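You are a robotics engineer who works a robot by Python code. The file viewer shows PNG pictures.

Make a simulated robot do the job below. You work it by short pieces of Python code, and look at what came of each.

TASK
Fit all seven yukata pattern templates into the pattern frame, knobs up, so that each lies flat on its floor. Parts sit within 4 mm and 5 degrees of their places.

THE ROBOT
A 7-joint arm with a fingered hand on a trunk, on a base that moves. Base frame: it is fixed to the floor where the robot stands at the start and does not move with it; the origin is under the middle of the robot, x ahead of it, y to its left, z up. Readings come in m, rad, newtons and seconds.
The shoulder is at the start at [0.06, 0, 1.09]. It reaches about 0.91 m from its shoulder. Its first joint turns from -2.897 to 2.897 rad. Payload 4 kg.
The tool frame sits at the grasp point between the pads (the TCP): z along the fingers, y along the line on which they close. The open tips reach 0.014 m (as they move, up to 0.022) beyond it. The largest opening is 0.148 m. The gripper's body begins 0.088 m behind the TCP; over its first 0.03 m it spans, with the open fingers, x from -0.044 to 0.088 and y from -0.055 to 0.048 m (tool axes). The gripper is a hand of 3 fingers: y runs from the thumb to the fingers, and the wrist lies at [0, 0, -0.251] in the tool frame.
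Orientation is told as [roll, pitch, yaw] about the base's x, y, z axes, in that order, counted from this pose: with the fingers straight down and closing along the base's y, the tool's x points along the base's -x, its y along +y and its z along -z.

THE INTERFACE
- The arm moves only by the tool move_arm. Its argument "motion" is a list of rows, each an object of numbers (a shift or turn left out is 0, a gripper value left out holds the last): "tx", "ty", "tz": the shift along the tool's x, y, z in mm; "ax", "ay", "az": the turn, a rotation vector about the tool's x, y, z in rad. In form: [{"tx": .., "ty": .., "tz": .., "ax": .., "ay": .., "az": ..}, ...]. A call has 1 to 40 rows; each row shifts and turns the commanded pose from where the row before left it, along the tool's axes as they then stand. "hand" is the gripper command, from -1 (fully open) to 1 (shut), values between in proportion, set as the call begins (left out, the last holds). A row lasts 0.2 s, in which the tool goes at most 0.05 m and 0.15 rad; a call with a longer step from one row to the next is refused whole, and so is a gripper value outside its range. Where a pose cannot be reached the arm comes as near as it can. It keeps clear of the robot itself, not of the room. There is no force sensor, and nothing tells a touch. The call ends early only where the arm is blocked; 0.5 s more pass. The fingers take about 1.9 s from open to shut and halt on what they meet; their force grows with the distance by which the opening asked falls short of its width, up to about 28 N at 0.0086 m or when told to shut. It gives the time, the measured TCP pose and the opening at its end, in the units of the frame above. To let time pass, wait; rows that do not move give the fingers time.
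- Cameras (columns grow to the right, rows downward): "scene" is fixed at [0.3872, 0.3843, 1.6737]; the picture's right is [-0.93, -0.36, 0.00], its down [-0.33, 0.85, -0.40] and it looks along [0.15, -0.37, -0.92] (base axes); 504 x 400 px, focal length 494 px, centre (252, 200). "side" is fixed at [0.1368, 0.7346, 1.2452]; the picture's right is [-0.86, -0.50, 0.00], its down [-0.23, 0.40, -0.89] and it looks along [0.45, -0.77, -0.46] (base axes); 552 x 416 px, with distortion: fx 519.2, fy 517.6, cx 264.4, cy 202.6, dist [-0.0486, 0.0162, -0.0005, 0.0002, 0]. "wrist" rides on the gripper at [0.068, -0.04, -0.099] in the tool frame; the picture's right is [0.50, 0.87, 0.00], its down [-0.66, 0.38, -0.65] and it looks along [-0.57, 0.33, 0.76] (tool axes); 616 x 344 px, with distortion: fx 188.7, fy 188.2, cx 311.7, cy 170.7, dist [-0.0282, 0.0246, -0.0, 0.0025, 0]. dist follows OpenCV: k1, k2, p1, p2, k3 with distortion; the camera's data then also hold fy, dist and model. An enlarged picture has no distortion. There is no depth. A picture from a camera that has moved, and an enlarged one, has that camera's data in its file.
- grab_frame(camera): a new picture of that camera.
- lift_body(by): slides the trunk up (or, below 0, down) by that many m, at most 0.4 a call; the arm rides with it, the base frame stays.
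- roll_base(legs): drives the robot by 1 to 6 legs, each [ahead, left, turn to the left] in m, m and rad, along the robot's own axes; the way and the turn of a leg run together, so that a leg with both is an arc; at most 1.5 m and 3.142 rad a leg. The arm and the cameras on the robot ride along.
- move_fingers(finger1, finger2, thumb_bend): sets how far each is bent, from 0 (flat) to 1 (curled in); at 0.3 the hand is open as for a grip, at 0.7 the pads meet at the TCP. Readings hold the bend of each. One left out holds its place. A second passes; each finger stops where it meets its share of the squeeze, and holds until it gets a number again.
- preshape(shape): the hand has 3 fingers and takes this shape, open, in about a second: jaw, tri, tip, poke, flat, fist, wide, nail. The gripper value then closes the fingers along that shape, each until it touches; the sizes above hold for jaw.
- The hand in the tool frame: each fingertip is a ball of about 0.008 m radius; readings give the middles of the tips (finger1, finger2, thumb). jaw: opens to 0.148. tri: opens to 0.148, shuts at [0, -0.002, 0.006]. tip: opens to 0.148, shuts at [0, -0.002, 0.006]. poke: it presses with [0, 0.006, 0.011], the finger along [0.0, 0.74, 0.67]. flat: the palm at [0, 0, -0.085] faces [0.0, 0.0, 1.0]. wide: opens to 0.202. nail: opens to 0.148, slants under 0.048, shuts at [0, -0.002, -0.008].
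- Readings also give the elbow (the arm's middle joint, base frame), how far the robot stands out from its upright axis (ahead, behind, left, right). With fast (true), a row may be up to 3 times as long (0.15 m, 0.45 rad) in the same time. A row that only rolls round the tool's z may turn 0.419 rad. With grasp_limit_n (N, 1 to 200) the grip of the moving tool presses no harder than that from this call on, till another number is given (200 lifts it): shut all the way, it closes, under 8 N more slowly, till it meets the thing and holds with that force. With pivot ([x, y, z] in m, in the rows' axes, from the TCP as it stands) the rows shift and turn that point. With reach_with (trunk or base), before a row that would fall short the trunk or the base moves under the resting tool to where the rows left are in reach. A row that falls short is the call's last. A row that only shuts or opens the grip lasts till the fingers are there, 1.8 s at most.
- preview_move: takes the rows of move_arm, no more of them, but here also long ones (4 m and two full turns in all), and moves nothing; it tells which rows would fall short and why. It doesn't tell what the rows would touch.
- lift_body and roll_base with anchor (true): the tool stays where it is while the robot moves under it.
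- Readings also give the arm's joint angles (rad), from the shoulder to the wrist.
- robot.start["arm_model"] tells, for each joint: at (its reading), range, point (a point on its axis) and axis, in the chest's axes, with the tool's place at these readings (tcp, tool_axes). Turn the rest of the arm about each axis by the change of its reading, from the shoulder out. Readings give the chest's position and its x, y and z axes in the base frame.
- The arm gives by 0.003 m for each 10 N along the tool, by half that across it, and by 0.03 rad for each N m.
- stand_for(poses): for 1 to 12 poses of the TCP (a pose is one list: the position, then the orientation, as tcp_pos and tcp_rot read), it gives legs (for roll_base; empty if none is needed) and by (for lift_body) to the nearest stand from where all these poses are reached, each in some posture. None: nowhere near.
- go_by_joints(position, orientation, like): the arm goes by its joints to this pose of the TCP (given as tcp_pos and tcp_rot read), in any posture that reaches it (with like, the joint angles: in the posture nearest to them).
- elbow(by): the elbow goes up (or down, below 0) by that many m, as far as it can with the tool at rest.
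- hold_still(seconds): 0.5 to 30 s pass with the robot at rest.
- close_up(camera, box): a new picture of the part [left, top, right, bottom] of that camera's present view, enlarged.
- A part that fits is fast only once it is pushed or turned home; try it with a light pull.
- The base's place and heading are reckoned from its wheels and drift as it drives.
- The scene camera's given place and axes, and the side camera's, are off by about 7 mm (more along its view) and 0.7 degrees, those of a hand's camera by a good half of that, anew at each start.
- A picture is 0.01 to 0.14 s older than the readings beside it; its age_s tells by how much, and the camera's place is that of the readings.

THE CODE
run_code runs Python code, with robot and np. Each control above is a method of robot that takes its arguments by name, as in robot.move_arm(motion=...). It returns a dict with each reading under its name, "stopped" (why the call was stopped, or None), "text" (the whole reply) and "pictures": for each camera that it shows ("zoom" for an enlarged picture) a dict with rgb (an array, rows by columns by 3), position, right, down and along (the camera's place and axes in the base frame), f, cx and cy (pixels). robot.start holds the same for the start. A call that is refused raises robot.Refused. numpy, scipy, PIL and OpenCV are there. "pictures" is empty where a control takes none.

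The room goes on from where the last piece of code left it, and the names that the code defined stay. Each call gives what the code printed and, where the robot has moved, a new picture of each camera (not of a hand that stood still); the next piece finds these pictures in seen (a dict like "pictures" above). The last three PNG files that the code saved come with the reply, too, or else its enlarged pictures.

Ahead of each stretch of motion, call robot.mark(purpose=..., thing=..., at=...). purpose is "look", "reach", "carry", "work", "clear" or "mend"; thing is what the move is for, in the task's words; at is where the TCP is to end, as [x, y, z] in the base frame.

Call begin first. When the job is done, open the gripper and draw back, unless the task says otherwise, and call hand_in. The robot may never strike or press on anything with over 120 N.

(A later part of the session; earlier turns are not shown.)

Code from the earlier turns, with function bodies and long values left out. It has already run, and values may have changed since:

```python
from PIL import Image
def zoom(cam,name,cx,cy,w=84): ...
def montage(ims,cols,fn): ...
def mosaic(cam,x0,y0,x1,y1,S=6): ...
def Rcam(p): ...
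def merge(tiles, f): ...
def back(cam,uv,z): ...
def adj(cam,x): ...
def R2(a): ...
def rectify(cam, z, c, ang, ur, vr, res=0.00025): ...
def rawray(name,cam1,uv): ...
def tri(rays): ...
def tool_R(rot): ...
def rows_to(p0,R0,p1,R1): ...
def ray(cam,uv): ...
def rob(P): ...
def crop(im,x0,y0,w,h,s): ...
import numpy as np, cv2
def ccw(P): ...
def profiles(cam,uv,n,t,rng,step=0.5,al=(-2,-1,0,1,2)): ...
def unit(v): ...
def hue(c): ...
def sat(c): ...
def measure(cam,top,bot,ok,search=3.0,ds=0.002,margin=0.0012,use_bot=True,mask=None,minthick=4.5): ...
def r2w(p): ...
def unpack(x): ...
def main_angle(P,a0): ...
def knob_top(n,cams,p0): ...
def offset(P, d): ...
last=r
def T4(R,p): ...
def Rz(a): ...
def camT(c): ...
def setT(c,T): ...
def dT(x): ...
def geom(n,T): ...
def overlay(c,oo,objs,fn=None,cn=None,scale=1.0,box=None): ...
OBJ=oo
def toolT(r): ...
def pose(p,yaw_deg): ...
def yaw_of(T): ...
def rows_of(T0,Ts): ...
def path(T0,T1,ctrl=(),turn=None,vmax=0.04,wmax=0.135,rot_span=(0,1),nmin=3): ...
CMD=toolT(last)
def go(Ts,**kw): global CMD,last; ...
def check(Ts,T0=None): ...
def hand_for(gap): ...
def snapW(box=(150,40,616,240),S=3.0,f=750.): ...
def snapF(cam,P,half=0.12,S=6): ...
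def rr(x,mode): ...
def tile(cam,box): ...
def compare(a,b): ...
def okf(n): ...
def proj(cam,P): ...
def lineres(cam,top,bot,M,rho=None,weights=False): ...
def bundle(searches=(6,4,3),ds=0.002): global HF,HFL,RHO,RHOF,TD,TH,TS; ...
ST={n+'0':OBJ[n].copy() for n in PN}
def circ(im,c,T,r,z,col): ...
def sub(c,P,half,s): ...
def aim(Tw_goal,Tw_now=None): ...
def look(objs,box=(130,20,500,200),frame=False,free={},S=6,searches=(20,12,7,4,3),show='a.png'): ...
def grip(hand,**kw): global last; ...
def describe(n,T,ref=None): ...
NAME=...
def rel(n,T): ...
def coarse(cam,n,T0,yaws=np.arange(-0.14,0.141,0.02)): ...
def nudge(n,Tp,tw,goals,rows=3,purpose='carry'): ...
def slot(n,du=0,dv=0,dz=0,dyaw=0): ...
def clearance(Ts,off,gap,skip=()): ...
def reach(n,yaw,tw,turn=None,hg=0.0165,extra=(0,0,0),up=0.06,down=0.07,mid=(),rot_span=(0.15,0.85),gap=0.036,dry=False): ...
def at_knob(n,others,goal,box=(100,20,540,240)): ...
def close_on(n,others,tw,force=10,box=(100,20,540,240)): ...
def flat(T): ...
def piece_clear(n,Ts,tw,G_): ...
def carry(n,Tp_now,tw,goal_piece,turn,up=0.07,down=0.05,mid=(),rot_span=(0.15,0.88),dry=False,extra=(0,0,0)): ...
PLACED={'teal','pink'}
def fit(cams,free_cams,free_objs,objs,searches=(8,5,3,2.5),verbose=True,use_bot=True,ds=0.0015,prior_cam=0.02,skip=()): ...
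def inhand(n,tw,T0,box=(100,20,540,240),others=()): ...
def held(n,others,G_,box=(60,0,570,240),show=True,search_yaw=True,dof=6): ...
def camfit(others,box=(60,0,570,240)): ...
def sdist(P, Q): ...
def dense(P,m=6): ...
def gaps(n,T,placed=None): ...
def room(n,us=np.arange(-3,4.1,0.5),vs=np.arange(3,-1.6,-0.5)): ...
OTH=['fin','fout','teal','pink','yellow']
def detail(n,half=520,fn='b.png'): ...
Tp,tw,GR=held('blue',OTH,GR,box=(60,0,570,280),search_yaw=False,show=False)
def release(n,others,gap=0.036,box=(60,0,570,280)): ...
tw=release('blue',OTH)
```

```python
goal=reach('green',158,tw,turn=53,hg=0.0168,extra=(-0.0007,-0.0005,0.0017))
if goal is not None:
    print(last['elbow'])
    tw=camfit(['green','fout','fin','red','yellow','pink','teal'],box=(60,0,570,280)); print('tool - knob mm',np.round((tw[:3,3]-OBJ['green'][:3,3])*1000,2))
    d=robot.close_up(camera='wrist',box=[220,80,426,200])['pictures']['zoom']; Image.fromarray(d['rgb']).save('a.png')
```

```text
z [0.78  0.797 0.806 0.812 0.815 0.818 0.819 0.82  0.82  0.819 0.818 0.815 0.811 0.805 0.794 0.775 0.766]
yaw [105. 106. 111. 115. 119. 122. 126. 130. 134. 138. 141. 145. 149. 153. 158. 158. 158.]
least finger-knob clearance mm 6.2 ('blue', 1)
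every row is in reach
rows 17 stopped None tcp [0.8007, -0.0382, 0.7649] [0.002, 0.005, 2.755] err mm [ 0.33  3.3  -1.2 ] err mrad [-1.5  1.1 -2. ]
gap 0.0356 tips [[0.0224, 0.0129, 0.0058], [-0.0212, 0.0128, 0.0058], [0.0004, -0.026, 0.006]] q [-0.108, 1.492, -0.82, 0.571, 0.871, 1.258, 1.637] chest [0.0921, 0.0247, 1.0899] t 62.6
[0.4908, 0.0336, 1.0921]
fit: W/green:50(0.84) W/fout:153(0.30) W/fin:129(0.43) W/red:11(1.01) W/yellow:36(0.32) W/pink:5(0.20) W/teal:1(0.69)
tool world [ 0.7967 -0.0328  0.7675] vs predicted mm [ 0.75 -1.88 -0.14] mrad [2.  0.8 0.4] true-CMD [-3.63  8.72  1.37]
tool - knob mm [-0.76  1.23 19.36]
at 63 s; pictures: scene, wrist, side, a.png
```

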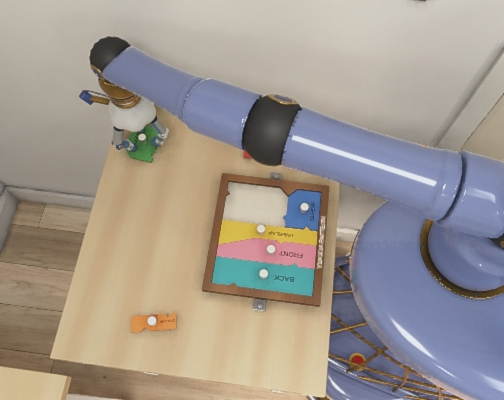

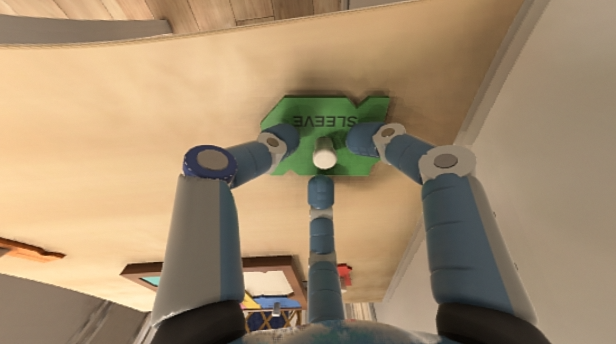

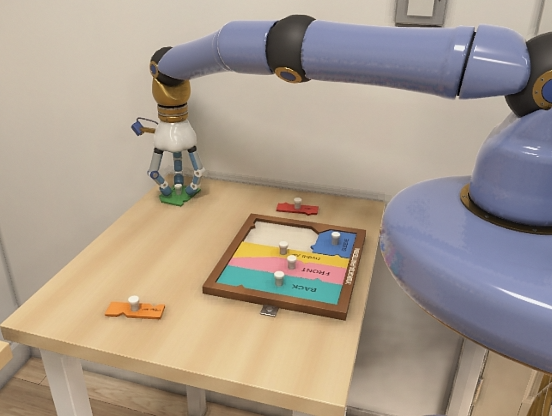

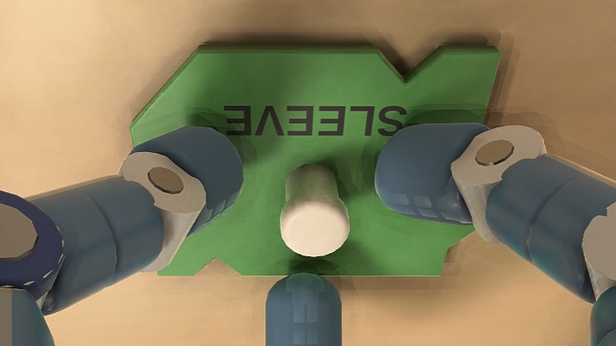

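```python
T1=CMD.copy(); T1[:3,3]+=[0.0005,-0.0008,-0.003]
robot.mark(purpose='reach',thing=NAME['green'],at=T1[:3,3].tolist())
go([T1])
O2=['fout','fin','red','yellow','orange']
tw=camfit(['green']+O2,box=(0,0,570,320)); dep=tw[2,3]-OBJ['green'][2,3]; print('tool - knob mm',np.round((tw[:3,3]-OBJ['green'][:3,3])*1000,2))
if dep<0.0176:
    grip(1,grasp_limit_n=10)
    Tp,tw=inhand('green',tw,ST['green0'],box=(160,40,480,240))
```

```text
rows 1 stopped None tcp [0.8007, -0.0404, 0.7623] [0.001, 0.004, 2.754] err mm [-0.17  1.9  -0.8 ] err mrad [-0.2  1.6 -3. ]
gap 0.0356 tips [[0.0224, 0.0129, 0.0058], [-0.0212, 0.0128, 0.0058], [0.0004, -0.026, 0.006]] q [-0.101, 1.503, -0.819, 0.555, 0.871, 1.258, 1.644] chest [0.092, 0.0248, 1.09] t 63.3
fit: W/green:47(0.73) W/fout:153(0.48) W/fin:129(0.42) W/red:10(0.79) W/yellow:49(0.27) W/orange:16(1.19)
tool world [ 0.7973 -0.0339  0.7633] vs predicted mm [ 1.27 -0.8  -1.73] mrad [1.3 0.5 0.2] true-CMD [-3.6   8.4   0.18]
tool - knob mm [-0.24  0.11 15.17]
gap 0.0089 tips [[0.0107, 0.007, 0.0058], [-0.0108, 0.0062, 0.0052], [-0.0002, -0.0115, 0.0057]] bend [0.67, 0.68, 0.68] tcp [0.8009, -0.0403, 0.7623] [0.0, 0.007, 2.754] t 64.8 None
fit: W/green:95(0.26) S/green:104(0.18) D/green:184(0.13)
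green shift mm [-1.5  -1.    0.75] rot mrad [ 4.7 16.2 -1.9]
in tool mm [-0.8   1.5  14.42]
at 65 s; pictures: scene, wrist, side, a.png
```

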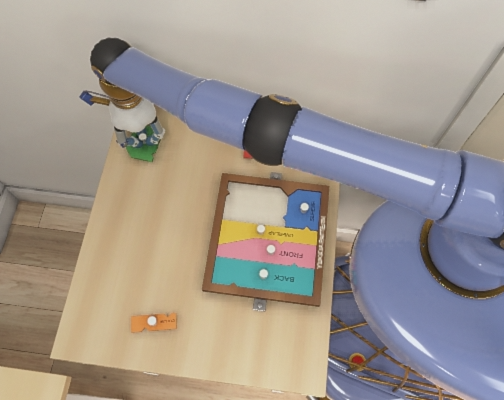

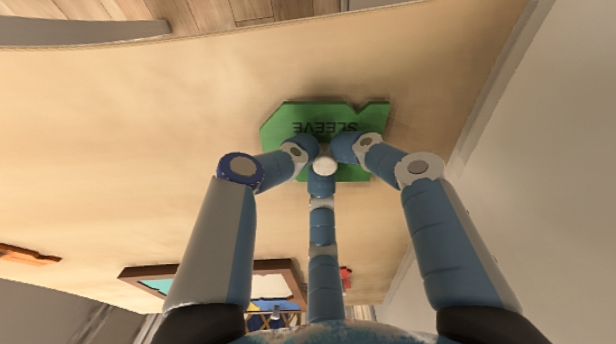

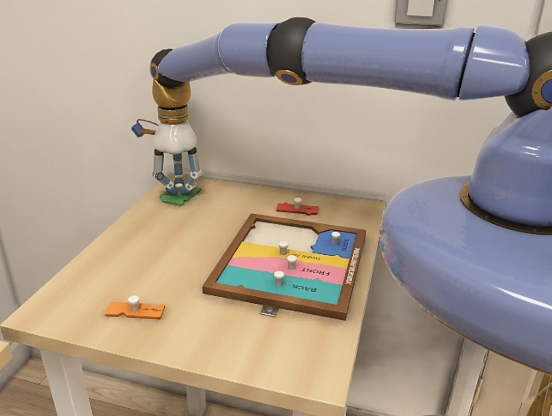

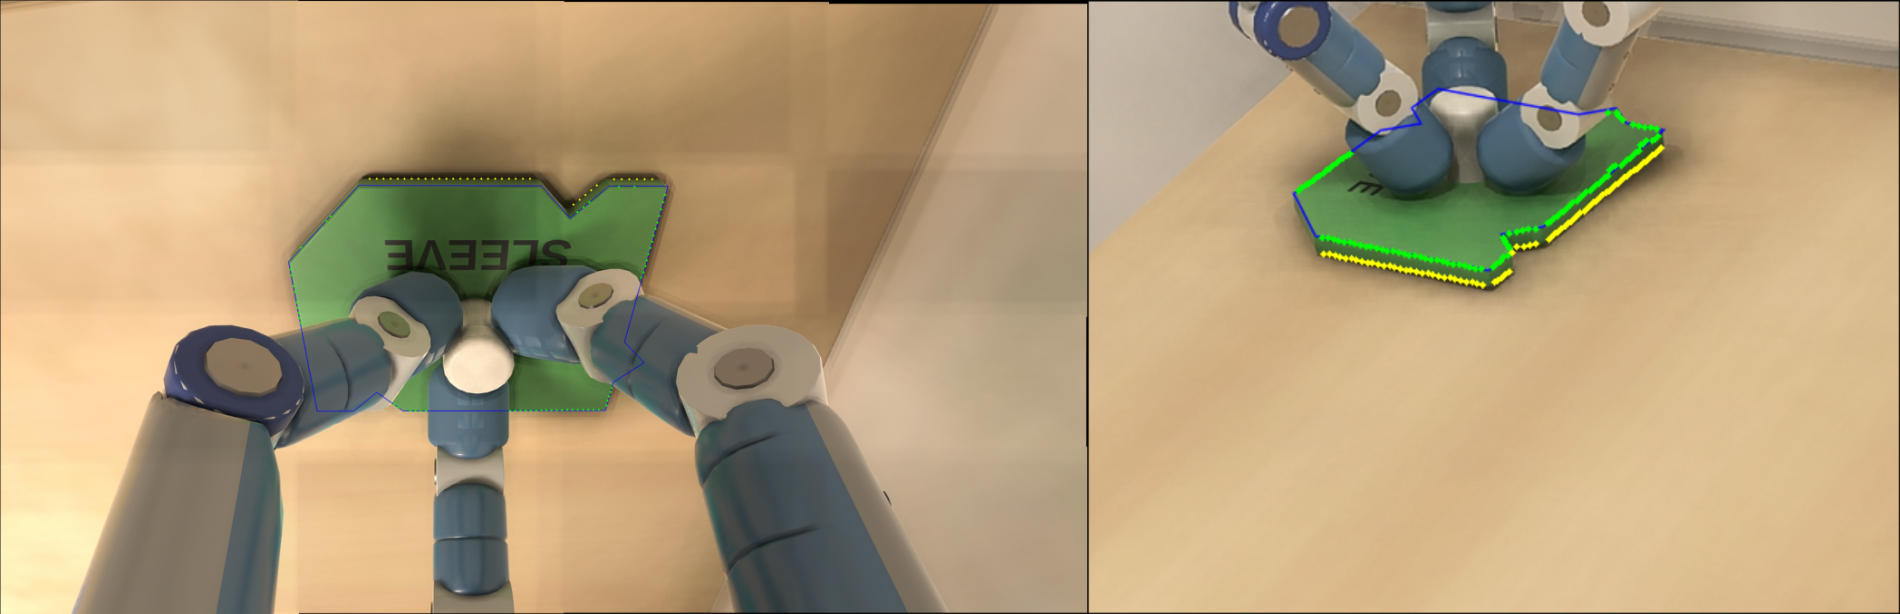

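```python
room('green',us=np.arange(-1.5,3.1,0.5))
Ts,GR=carry('green',Tp,tw,slot('green',du=0.0003,dv=0.0008,dz=0.0115),turn=186.5,up=0.07,down=0.055,extra=(0.0008,0.0005,-0.0002))
OTH=['fin','fout','teal','pink','yellow','blue','red']
if Ts is not None:
    Tp,tw,GR=held('green',OTH,GR,box=(60,0,570,280)); print(gaps('green',Tp))
```

```text
3.0   2.5   2.0   1.5   1.0   0.5   0.0  -0.5  -1.0  -1.5
 3.0  -2.3  -2.0  -1.6  -1.3  -0.9  -0.5  -0.2   0.2  -0.2  -0.7
 2.5  -2.0  -1.6  -1.3  -0.9  -0.5  -0.2   0.2   0.3  -0.2  -0.7
 2.0  -1.6  -1.3  -0.9  -0.5  -0.2   0.2   0.5   0.3  -0.2  -0.7
 1.5  -1.3  -0.9  -0.5  -0.2   0.2   0.5   0.8   0.3  -0.2  -0.7
 1.0  -0.9  -0.5  -0.2   0.2   0.5   0.9   0.8   0.3  -0.2  -0.7
 0.5  -0.6  -0.2   0.2   0.5   0.9   1.2   0.8   0.3  -0.2  -0.7
 0.0  -0.7  -0.4  -0.0   0.3   0.7   1.0   0.6   0.3  -0.2  -0.7
-0.5  -1.1  -0.7  -0.4  -0.0   0.3   0.6   0.3  -0.1  -0.4  -0.8
-1.0  -1.4  -1.1  -0.7  -0.4  -0.0   0.1  -0.1  -0.4  -0.8  -1.1
-1.5  -1.8  -1.4  -1.1  -0.7  -0.4  -0.4  -0.5  -0.8  -1.1  -1.5
z [0.772 0.792 0.799 0.804 0.808 0.811 0.814 0.816 0.818 0.819 0.821 0.822 0.822 0.823 0.823 0.823 0.823 0.822 0.822 0.821 0.819 0.818 0.816 0.814
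 0.811 0.807 0.801 0.79  0.782]
yaw [ 158.  158.  166.  173. -179. -172. -165. -158. -150. -143. -136. -129. -121. -114. -107. -100.  -93.  -85.  -78.  -71.  -63.  -56.  -49.  -41.
  -34.  -26.  -18.  -15.  -15.]
least template-knob clearance mm 2.1 ('yellow', 28)
least finger-knob clearance mm 26.8 ('yellow', 28)
every row is in reach
at 65 s; pictures: scene, wrist, side
```

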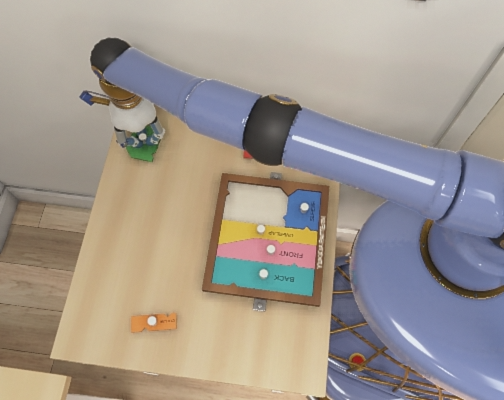

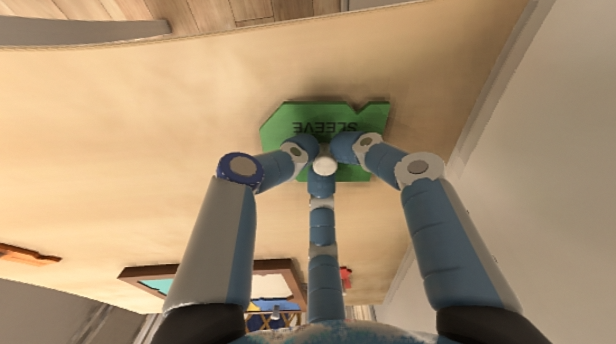

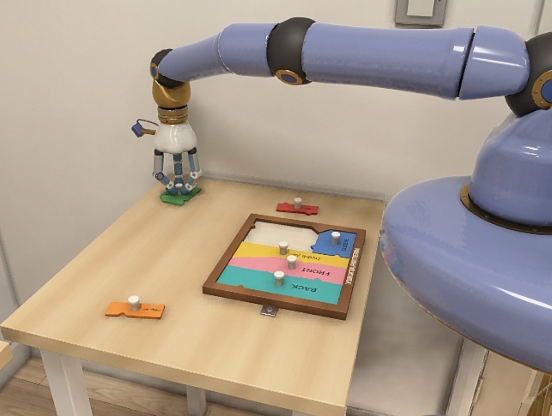

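```python
Ts,GR=carry('green',Tp,tw,slot('green',du=0.0005,dv=-0.0035,dz=0.0115),turn=186.5,up=0.07,down=0.055,extra=(0.0008,0.0005,-0.0002))
if Ts is not None:
    Tp,tw,GR=held('green',OTH,GR,box=(60,0,570,280)); print(gaps('green',Tp))
```

```text
z [0.772 0.792 0.799 0.804 0.808 0.811 0.814 0.816 0.818 0.819 0.821 0.822 0.822 0.823 0.823 0.823 0.823 0.822 0.822 0.821 0.819 0.818 0.816 0.814
 0.811 0.807 0.801 0.79  0.782]
yaw [ 158.  158.  166.  173. -179. -172. -165. -158. -150. -143. -136. -129. -121. -114. -107. -100.  -93.  -85.  -78.  -71.  -63.  -56.  -49.  -41.
  -34.  -26.  -18.  -15.  -15.]
least template-knob clearance mm 6.3 ('yellow', 28)
least finger-knob clearance mm 30.0 ('yellow', 28)
every row is in reach
rows 29 stopped None tcp [0.4956, -0.0002, 0.7806] [-0.001, 0.023, -0.267] err mm [ 0.83  2.05 -1.17] err mrad [0.7 0.7 1.3]
gap 0.0093 tips [[0.0116, 0.0062, 0.0057], [-0.01, 0.0059, 0.0048], [-0.0001, -0.0096, 0.0049]] q [-0.024, 0.66, -0.11, 2.236, 0.253, 0.284, -1.614] chest [0.0919, 0.0252, 1.0904] t 71.1
fit: W/fin:214(0.84) W/fout:274(0.29) W/teal:91(0.78) W/pink:97(0.21) W/yellow:145(0.30) W/blue:61(0.40) W/red:136(0.54) W/green:122(0.26) S/green:55(0.19) D/green:129(0.31)
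tool world [0.4893 0.0064 0.7812] yaw -15.14 true-CMD [-5.46  8.64 -0.58]
green vs slot: du -0.69 dv -2.64 dz 11.63 mm | tilt about u -18.2 v 10.6 | yaw 45.8 mrad
moved in hand mm [-0.32 -0.13  1.09] mrad [-18.1   8.5  38.8] depth 13.3
{'frame': np.float64(-2.5217213228842765), 'blue': np.float64(-3.7065621194546314), 'yellow': np.float64(1.5859165035765577)}
at 71 s; pictures: scene, wrist, side, a.png, b.png
```

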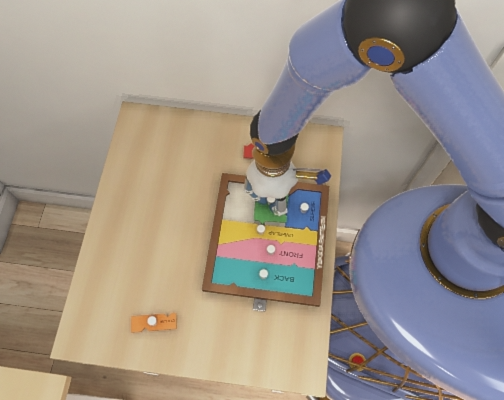

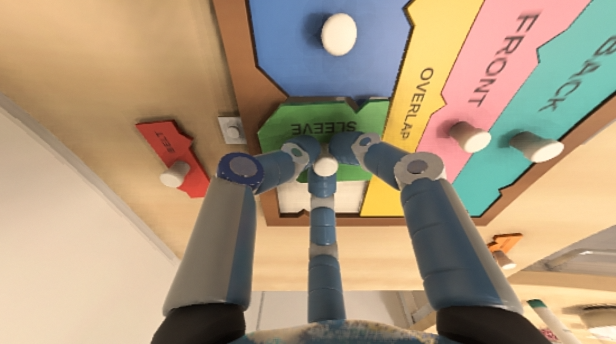

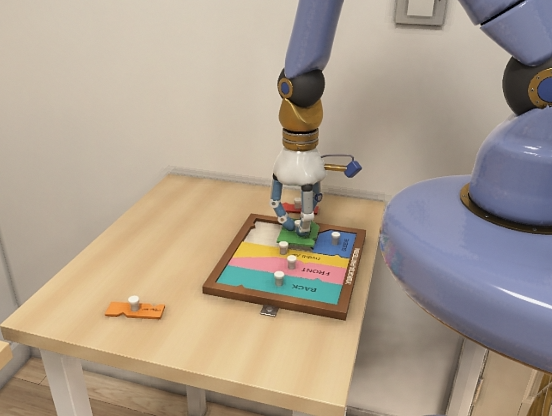

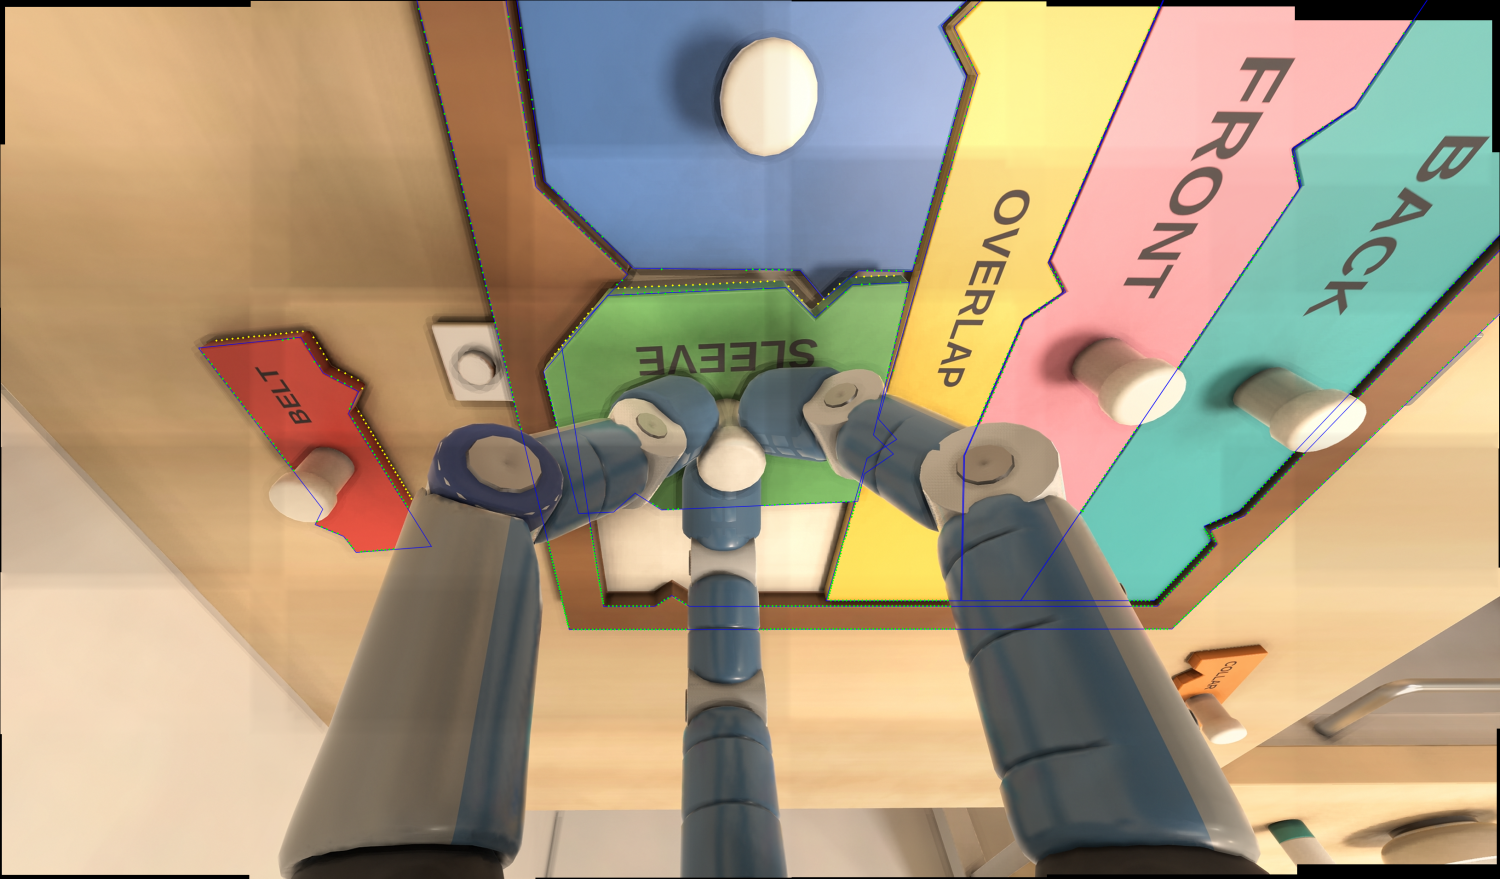

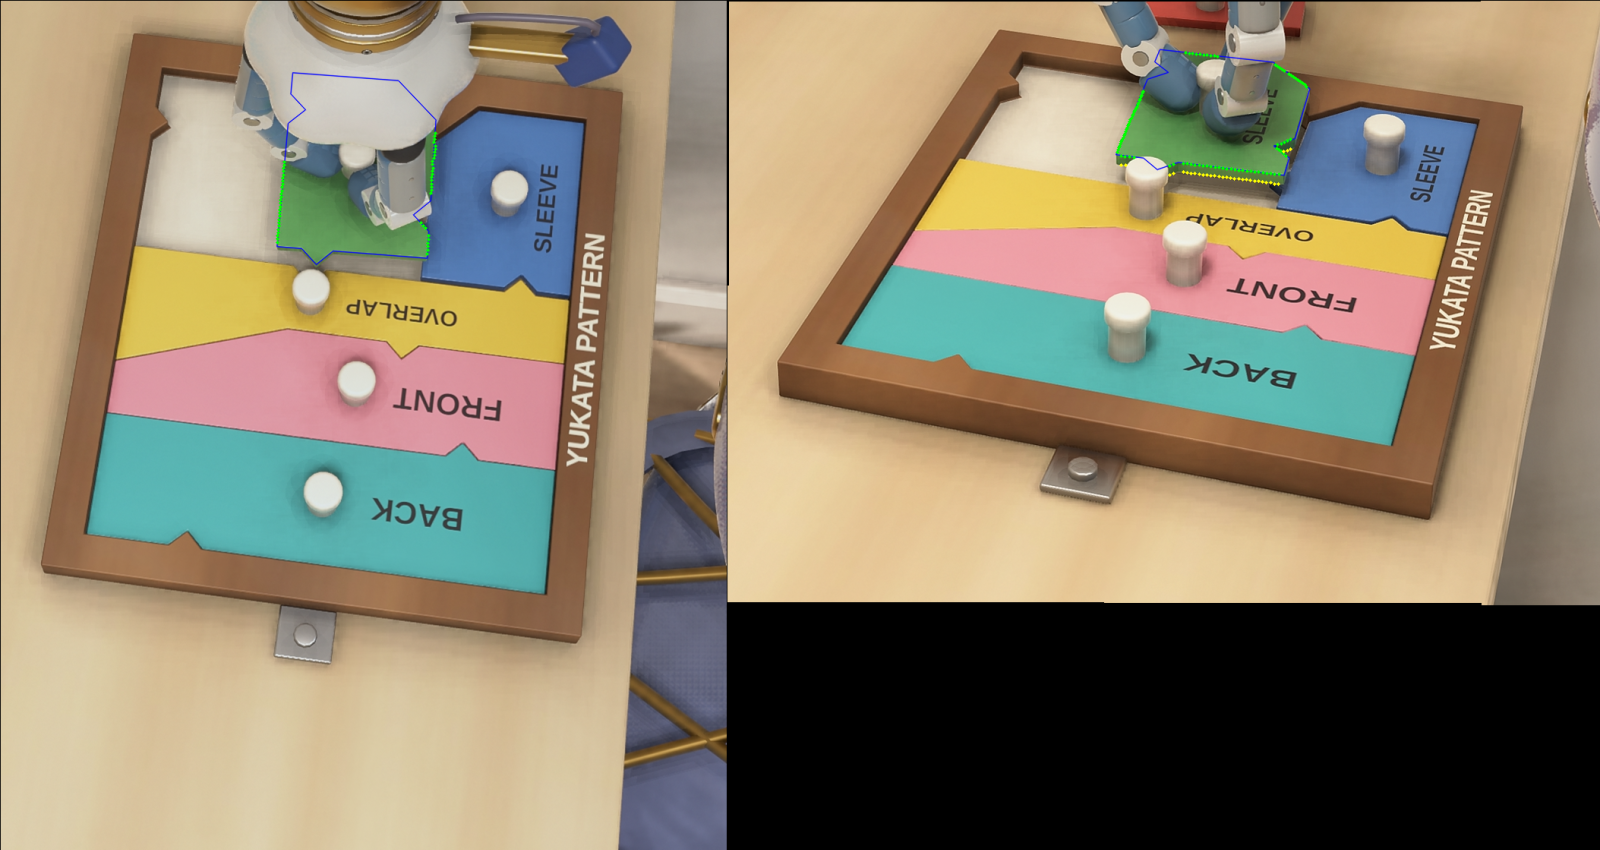

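```python
nudge('green',Tp,tw,[(slot('green',du=0.0005,dv=0.0005,dz=0.0075),3)])
Tp,tw,GR=held('green',OTH,GR,box=(60,0,570,280),search_yaw=False,show=False); print(gaps('green',Tp))
cc,oo=fit(held.cc,[],{'blue':3,'yellow':3},['blue','yellow'],searches=(5,4,3))
for n in ('blue','yellow'): rel(n,oo[n])
detail('green')
```

```text
rows 3 stopped None tcp [0.4956, 0.0018, 0.777] [0.022, 0.026, -0.313] err mm [ 0.56  0.95 -0.61] err mrad [3.5 2.8 0.6]
gap 0.0101 tips [[0.0106, 0.0073, 0.0049], [-0.01, 0.0059, 0.0048], [0.0001, -0.0116, 0.0042]] q [0.017, 0.667, -0.075, 2.236, 0.284, 0.271, -1.613] chest [0.092, 0.0251, 1.0904] t 72.0
fit: W/fin:223(0.85) W/fout:271(0.24) W/teal:88(0.86) W/pink:95(0.17) W/yellow:138(0.36) W/blue:66(0.48) W/red:129(0.46) W/green:115(0.37) S/green:101(0.19) D/green:170(0.22)
tool world [0.4902 0.0084 0.7782] yaw -17.74 true-CMD [-4.88  7.58  0.63]
green vs slot: du 0.77 dv -0.59 dz 9.01 mm | tilt about u 13.3 v 18.6 | yaw -27.1 mrad
moved in hand mm [-0.03  0.06  0.3 ] mrad [ 11.5  18.3 -27.1] depth 13.0
{'frame': np.float64(-0.6139146699707896), 'blue': np.float64(1.2467517946472684), 'yellow': np.float64(1.19129761892668)}
fit: W/blue:67(0.35) W/yellow:137(0.31) S/blue:160(0.26) S/yellow:163(0.28) D/blue:112(0.20) D/yellow:188(0.31)
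blue vs slot: du -0.11 dv 0.57 dz 0.00 mm | tilt about u 0.0 v 0.0 | yaw 2.5 mrad
yellow vs slot: du -0.10 dv 1.77 dz 0.00 mm | tilt about u 0.0 v 0.0 | yaw 0.5 mrad
at 72 s; pictures: scene, wrist, side, a.png, b.png
```

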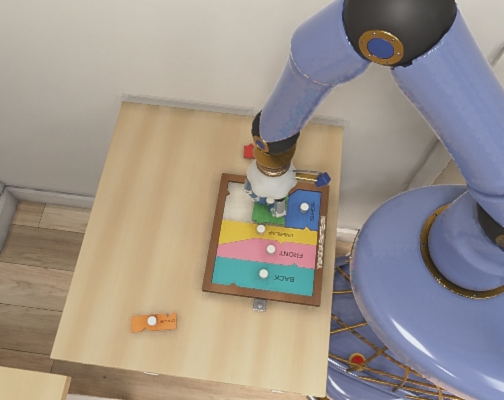

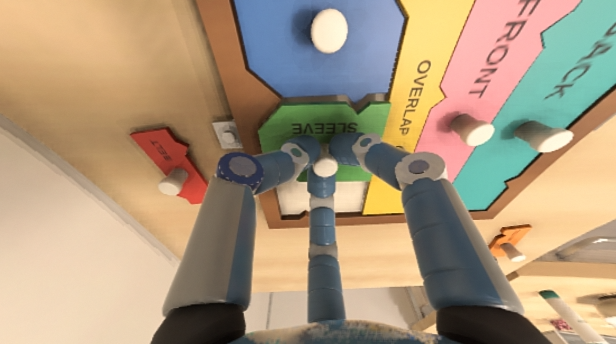

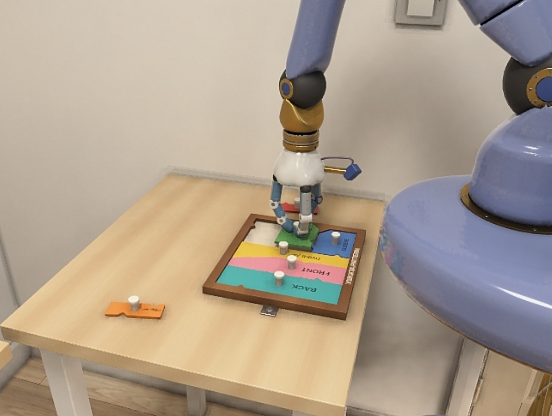

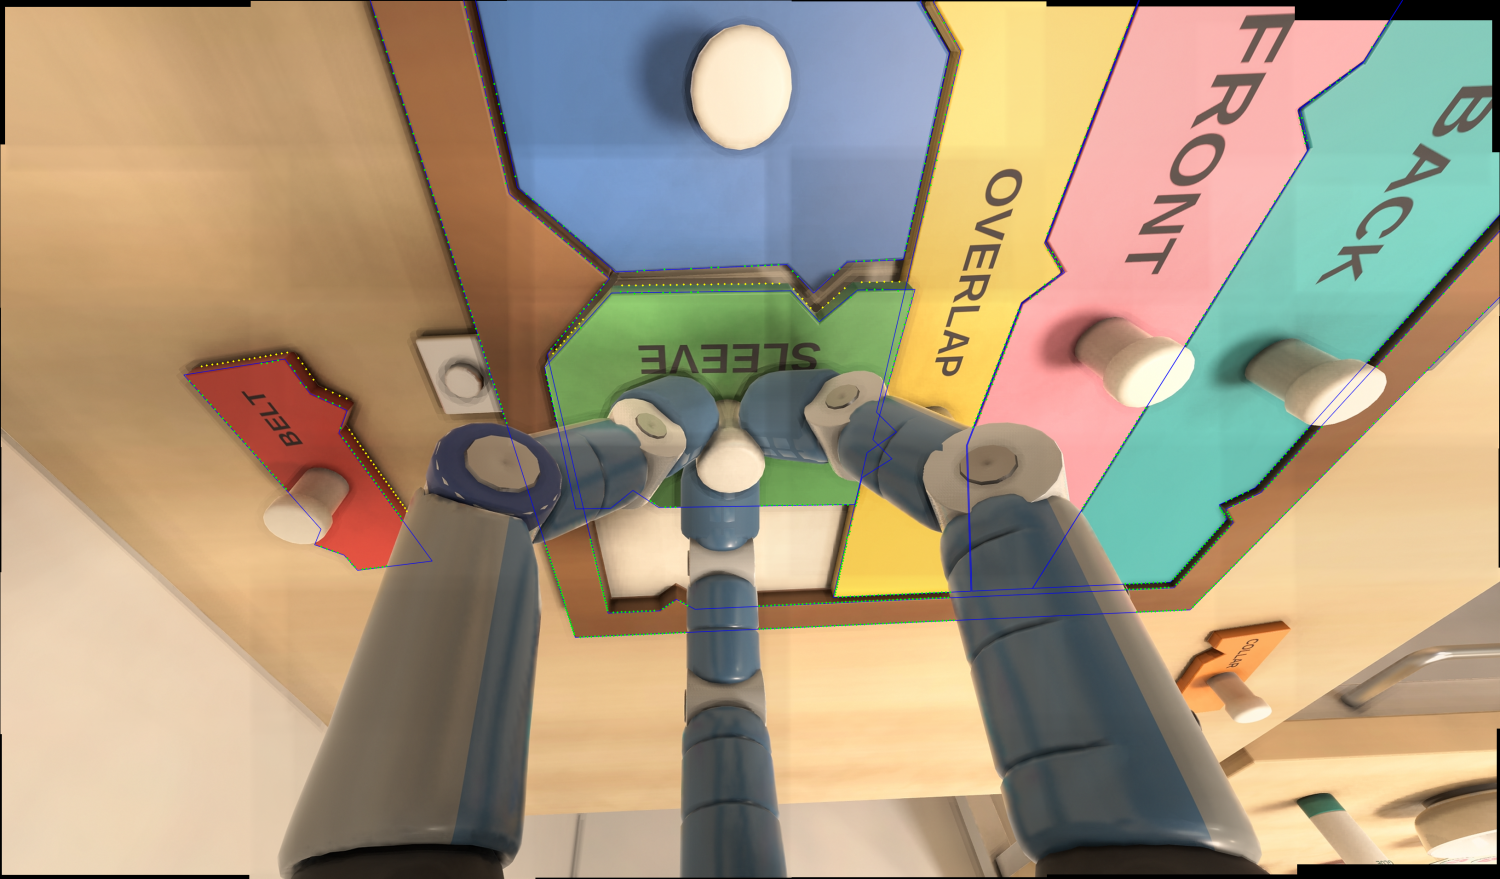

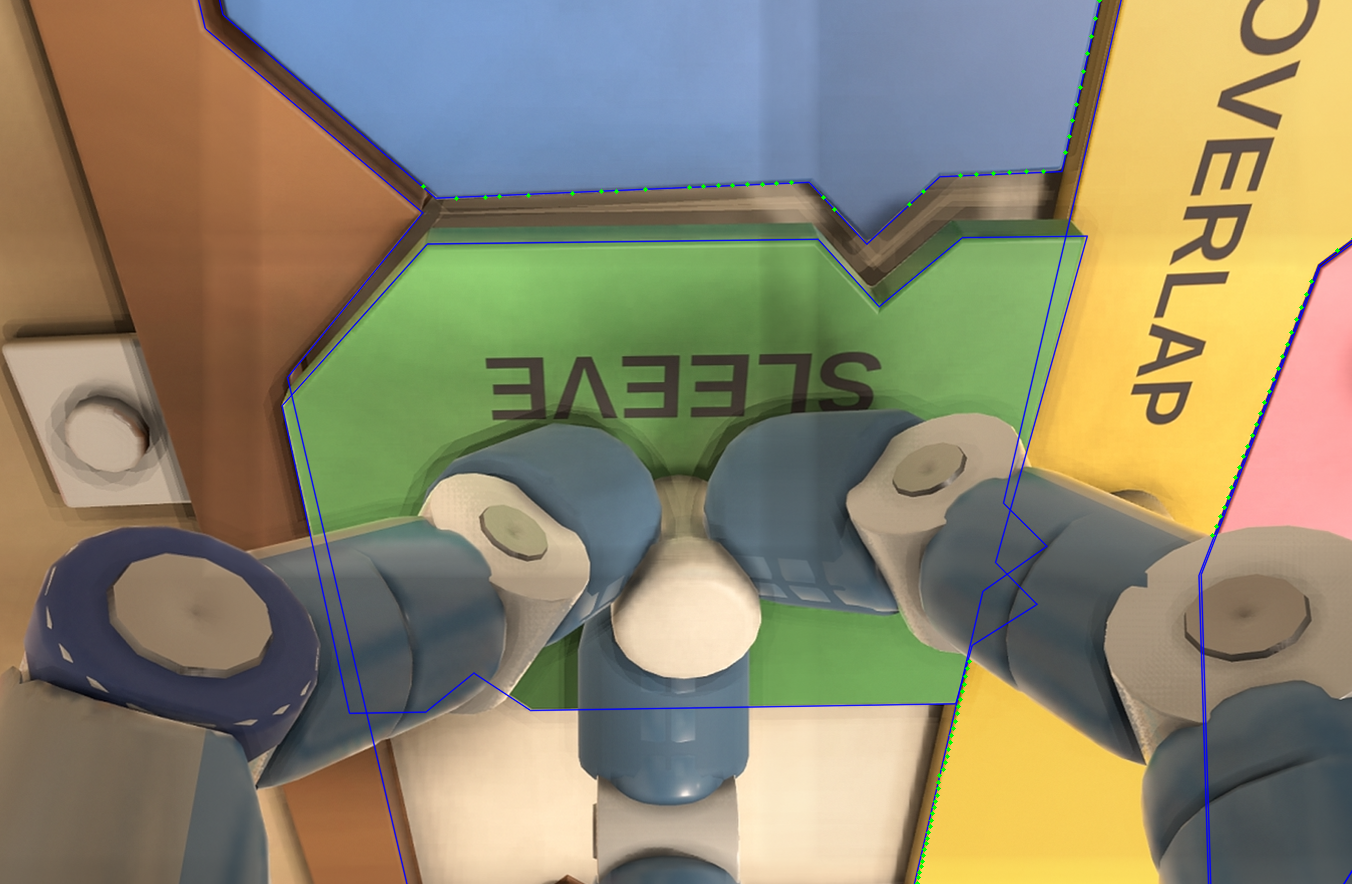

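```python
OBJ['blue']=slot('blue',du=-0.00018,dv=0.00058,dyaw=0.001)
nudge('green',Tp,tw,[(slot('green',du=0.0005,dv=0.0005,dz=0.0073),2)])
Tp,tw,GR=held('green',OTH,GR,box=(60,0,570,280),search_yaw=False,show=False); print(gaps('green',Tp)); detail('green')
```

```text
rows 2 stopped None tcp [0.4932, 0.0016, 0.7744] [0.019, 0.004, -0.287] err mm [-1.08 -0.32 -1.49] err mrad [ 2.5  4.  -0.4]
gap 0.0101 tips [[0.0106, 0.0073, 0.0049], [-0.01, 0.0059, 0.0048], [0.0001, -0.0116, 0.0042]] q [0.012, 0.665, -0.07, 2.257, 0.276, 0.229, -1.621] chest [0.092, 0.0252, 1.0904] t 72.9
fit: W/fin:217(0.86) W/fout:269(0.26) W/teal:85(0.87) W/pink:90(0.16) W/yellow:141(0.37) W/blue:65(0.13) W/red:143(0.53) W/green:121(0.26) S/green:77(0.26) D/green:126(0.14)
tool world [0.4888 0.0104 0.7764] yaw -16.35 true-CMD [-5.46  8.47  0.53]
green vs slot: du 0.12 dv 1.49 dz 7.24 mm | tilt about u 2.0 v -0.7 | yaw -2.4 mrad
moved in hand mm [-0.04 -0.01  0.03] mrad [ 1.5 -0.4  0.5] depth 13.0
{'frame': np.float64(1.8935078780199068), 'blue': np.float64(0.3704022440329336), 'yellow': np.float64(0.7375394807251161)}
at 73 s; pictures: scene, wrist, side, a.png, b.png
```

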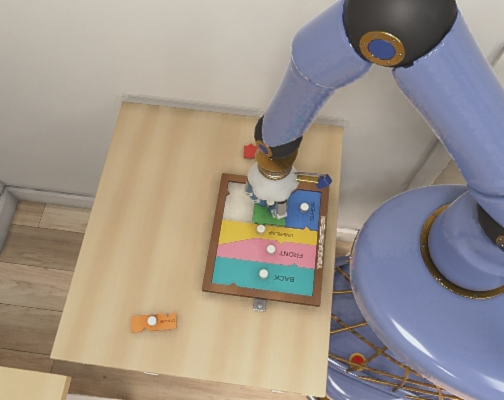

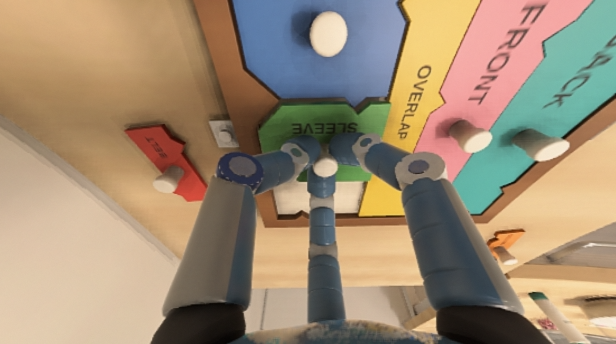

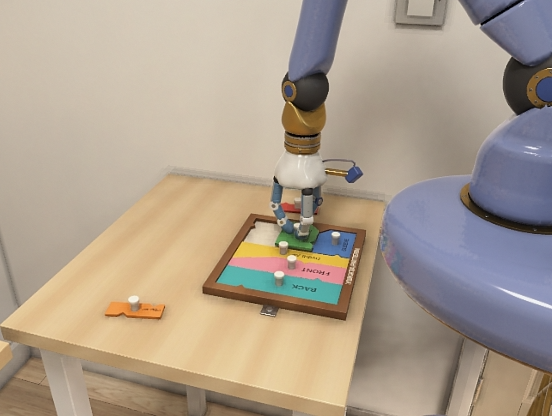

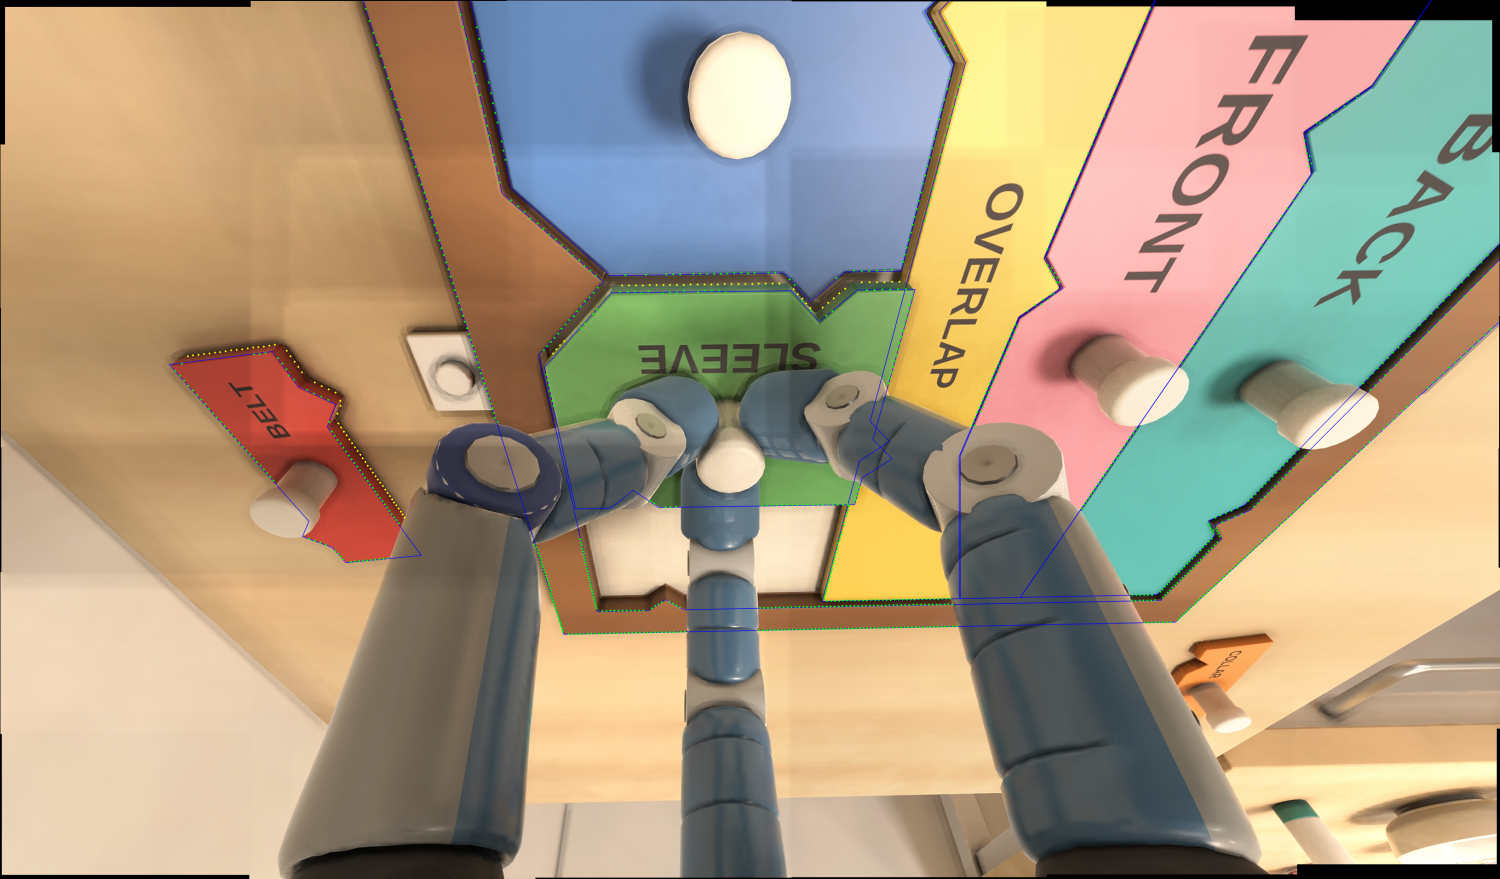

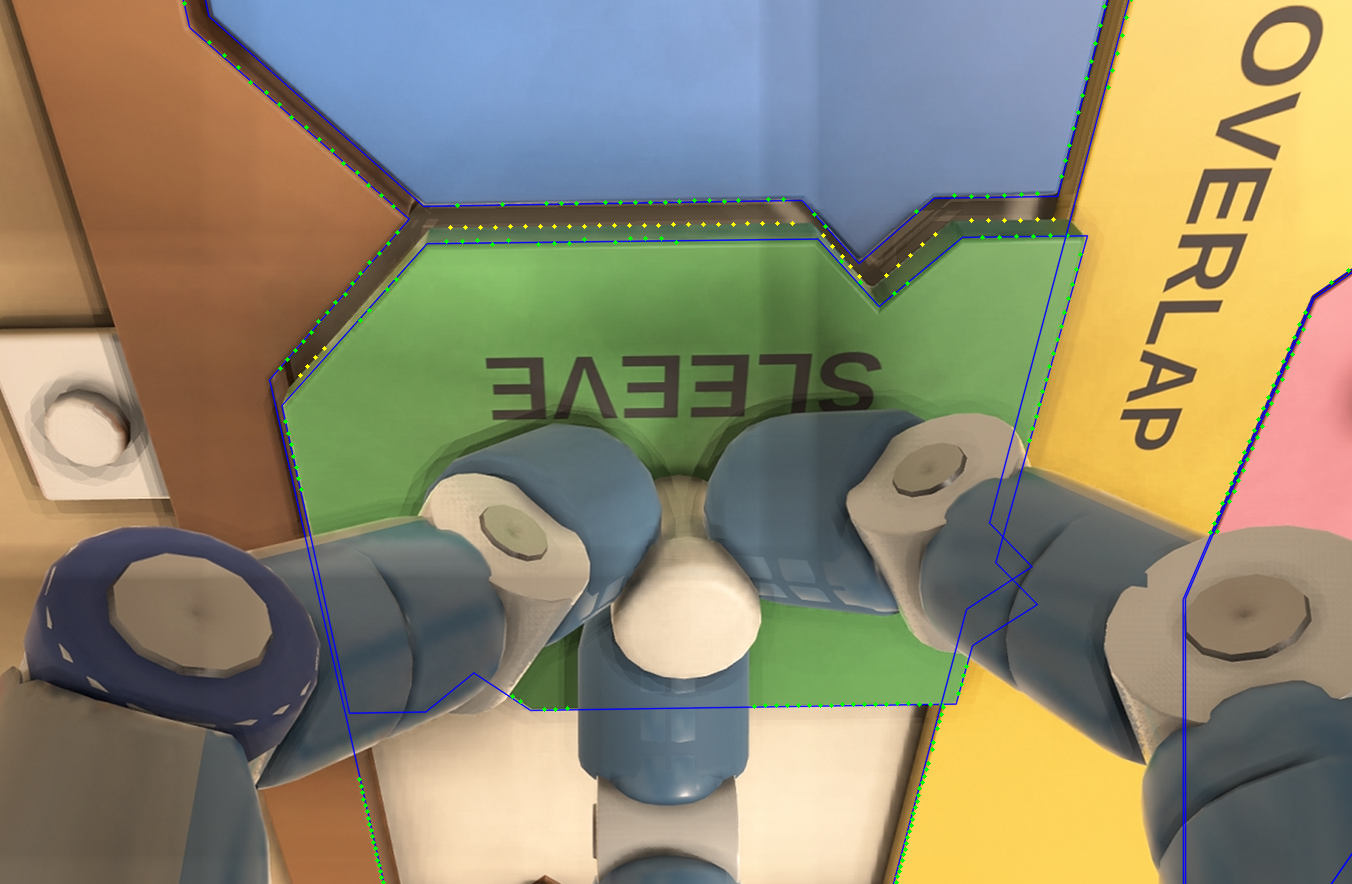

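```python
nudge('green',Tp,tw,[(slot('green',du=0.0005,dv=0.0007,dz=0.0062),1),(slot('green',du=0.0004,dv=0.0007,dz=0.001),3),(slot('green',du=-0.0015,dv=0.0007,dz=0.0001),2)])
PLACED.add('green')
Tp,tw,GR=held('green',OTH,GR,box=(60,0,570,280),search_yaw=False,show=False); print(gaps('green',Tp)); detail('green')
```

```text
rows 6 stopped None tcp [0.4949, 0.0008, 0.7675] [0.019, 0.004, -0.288] err mm [ 2.    0.01 -1.26] err mrad [ 4.6  3.8 -3.9]
gap 0.0099 tips [[0.0111, 0.0072, 0.0062], [-0.01, 0.0059, 0.0048], [0.0, -0.01, 0.0048]] q [0.028, 0.686, -0.059, 2.251, 0.276, 0.211, -1.628] chest [0.0921, 0.0254, 1.0904] t 74.3
fit: W/fin:225(0.95) W/fout:262(0.25) W/teal:95(0.85) W/pink:99(0.20) W/yellow:138(0.36) W/blue:26(1.08) W/red:139(0.57) W/green:76(0.57) S/green:77(0.17) D/green:89(0.17)
tool world [0.4884 0.0086 0.7694] yaw -16.39 true-CMD [-4.48  7.76  0.63]
green vs slot: du -0.61 dv -0.01 dz 0.08 mm | tilt about u -4.1 v 0.4 | yaw 10.4 mrad
moved in hand mm [ 0.1   0.18 -0.12] mrad [-6.3  1.4 13.6] depth 13.1
{'frame': np.float64(0.304933819801913), 'blue': np.float64(-0.3793420181432158), 'yellow': np.float64(1.262291255603804)}
at 74 s; pictures: scene, wrist, side, a.png, b.png
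```

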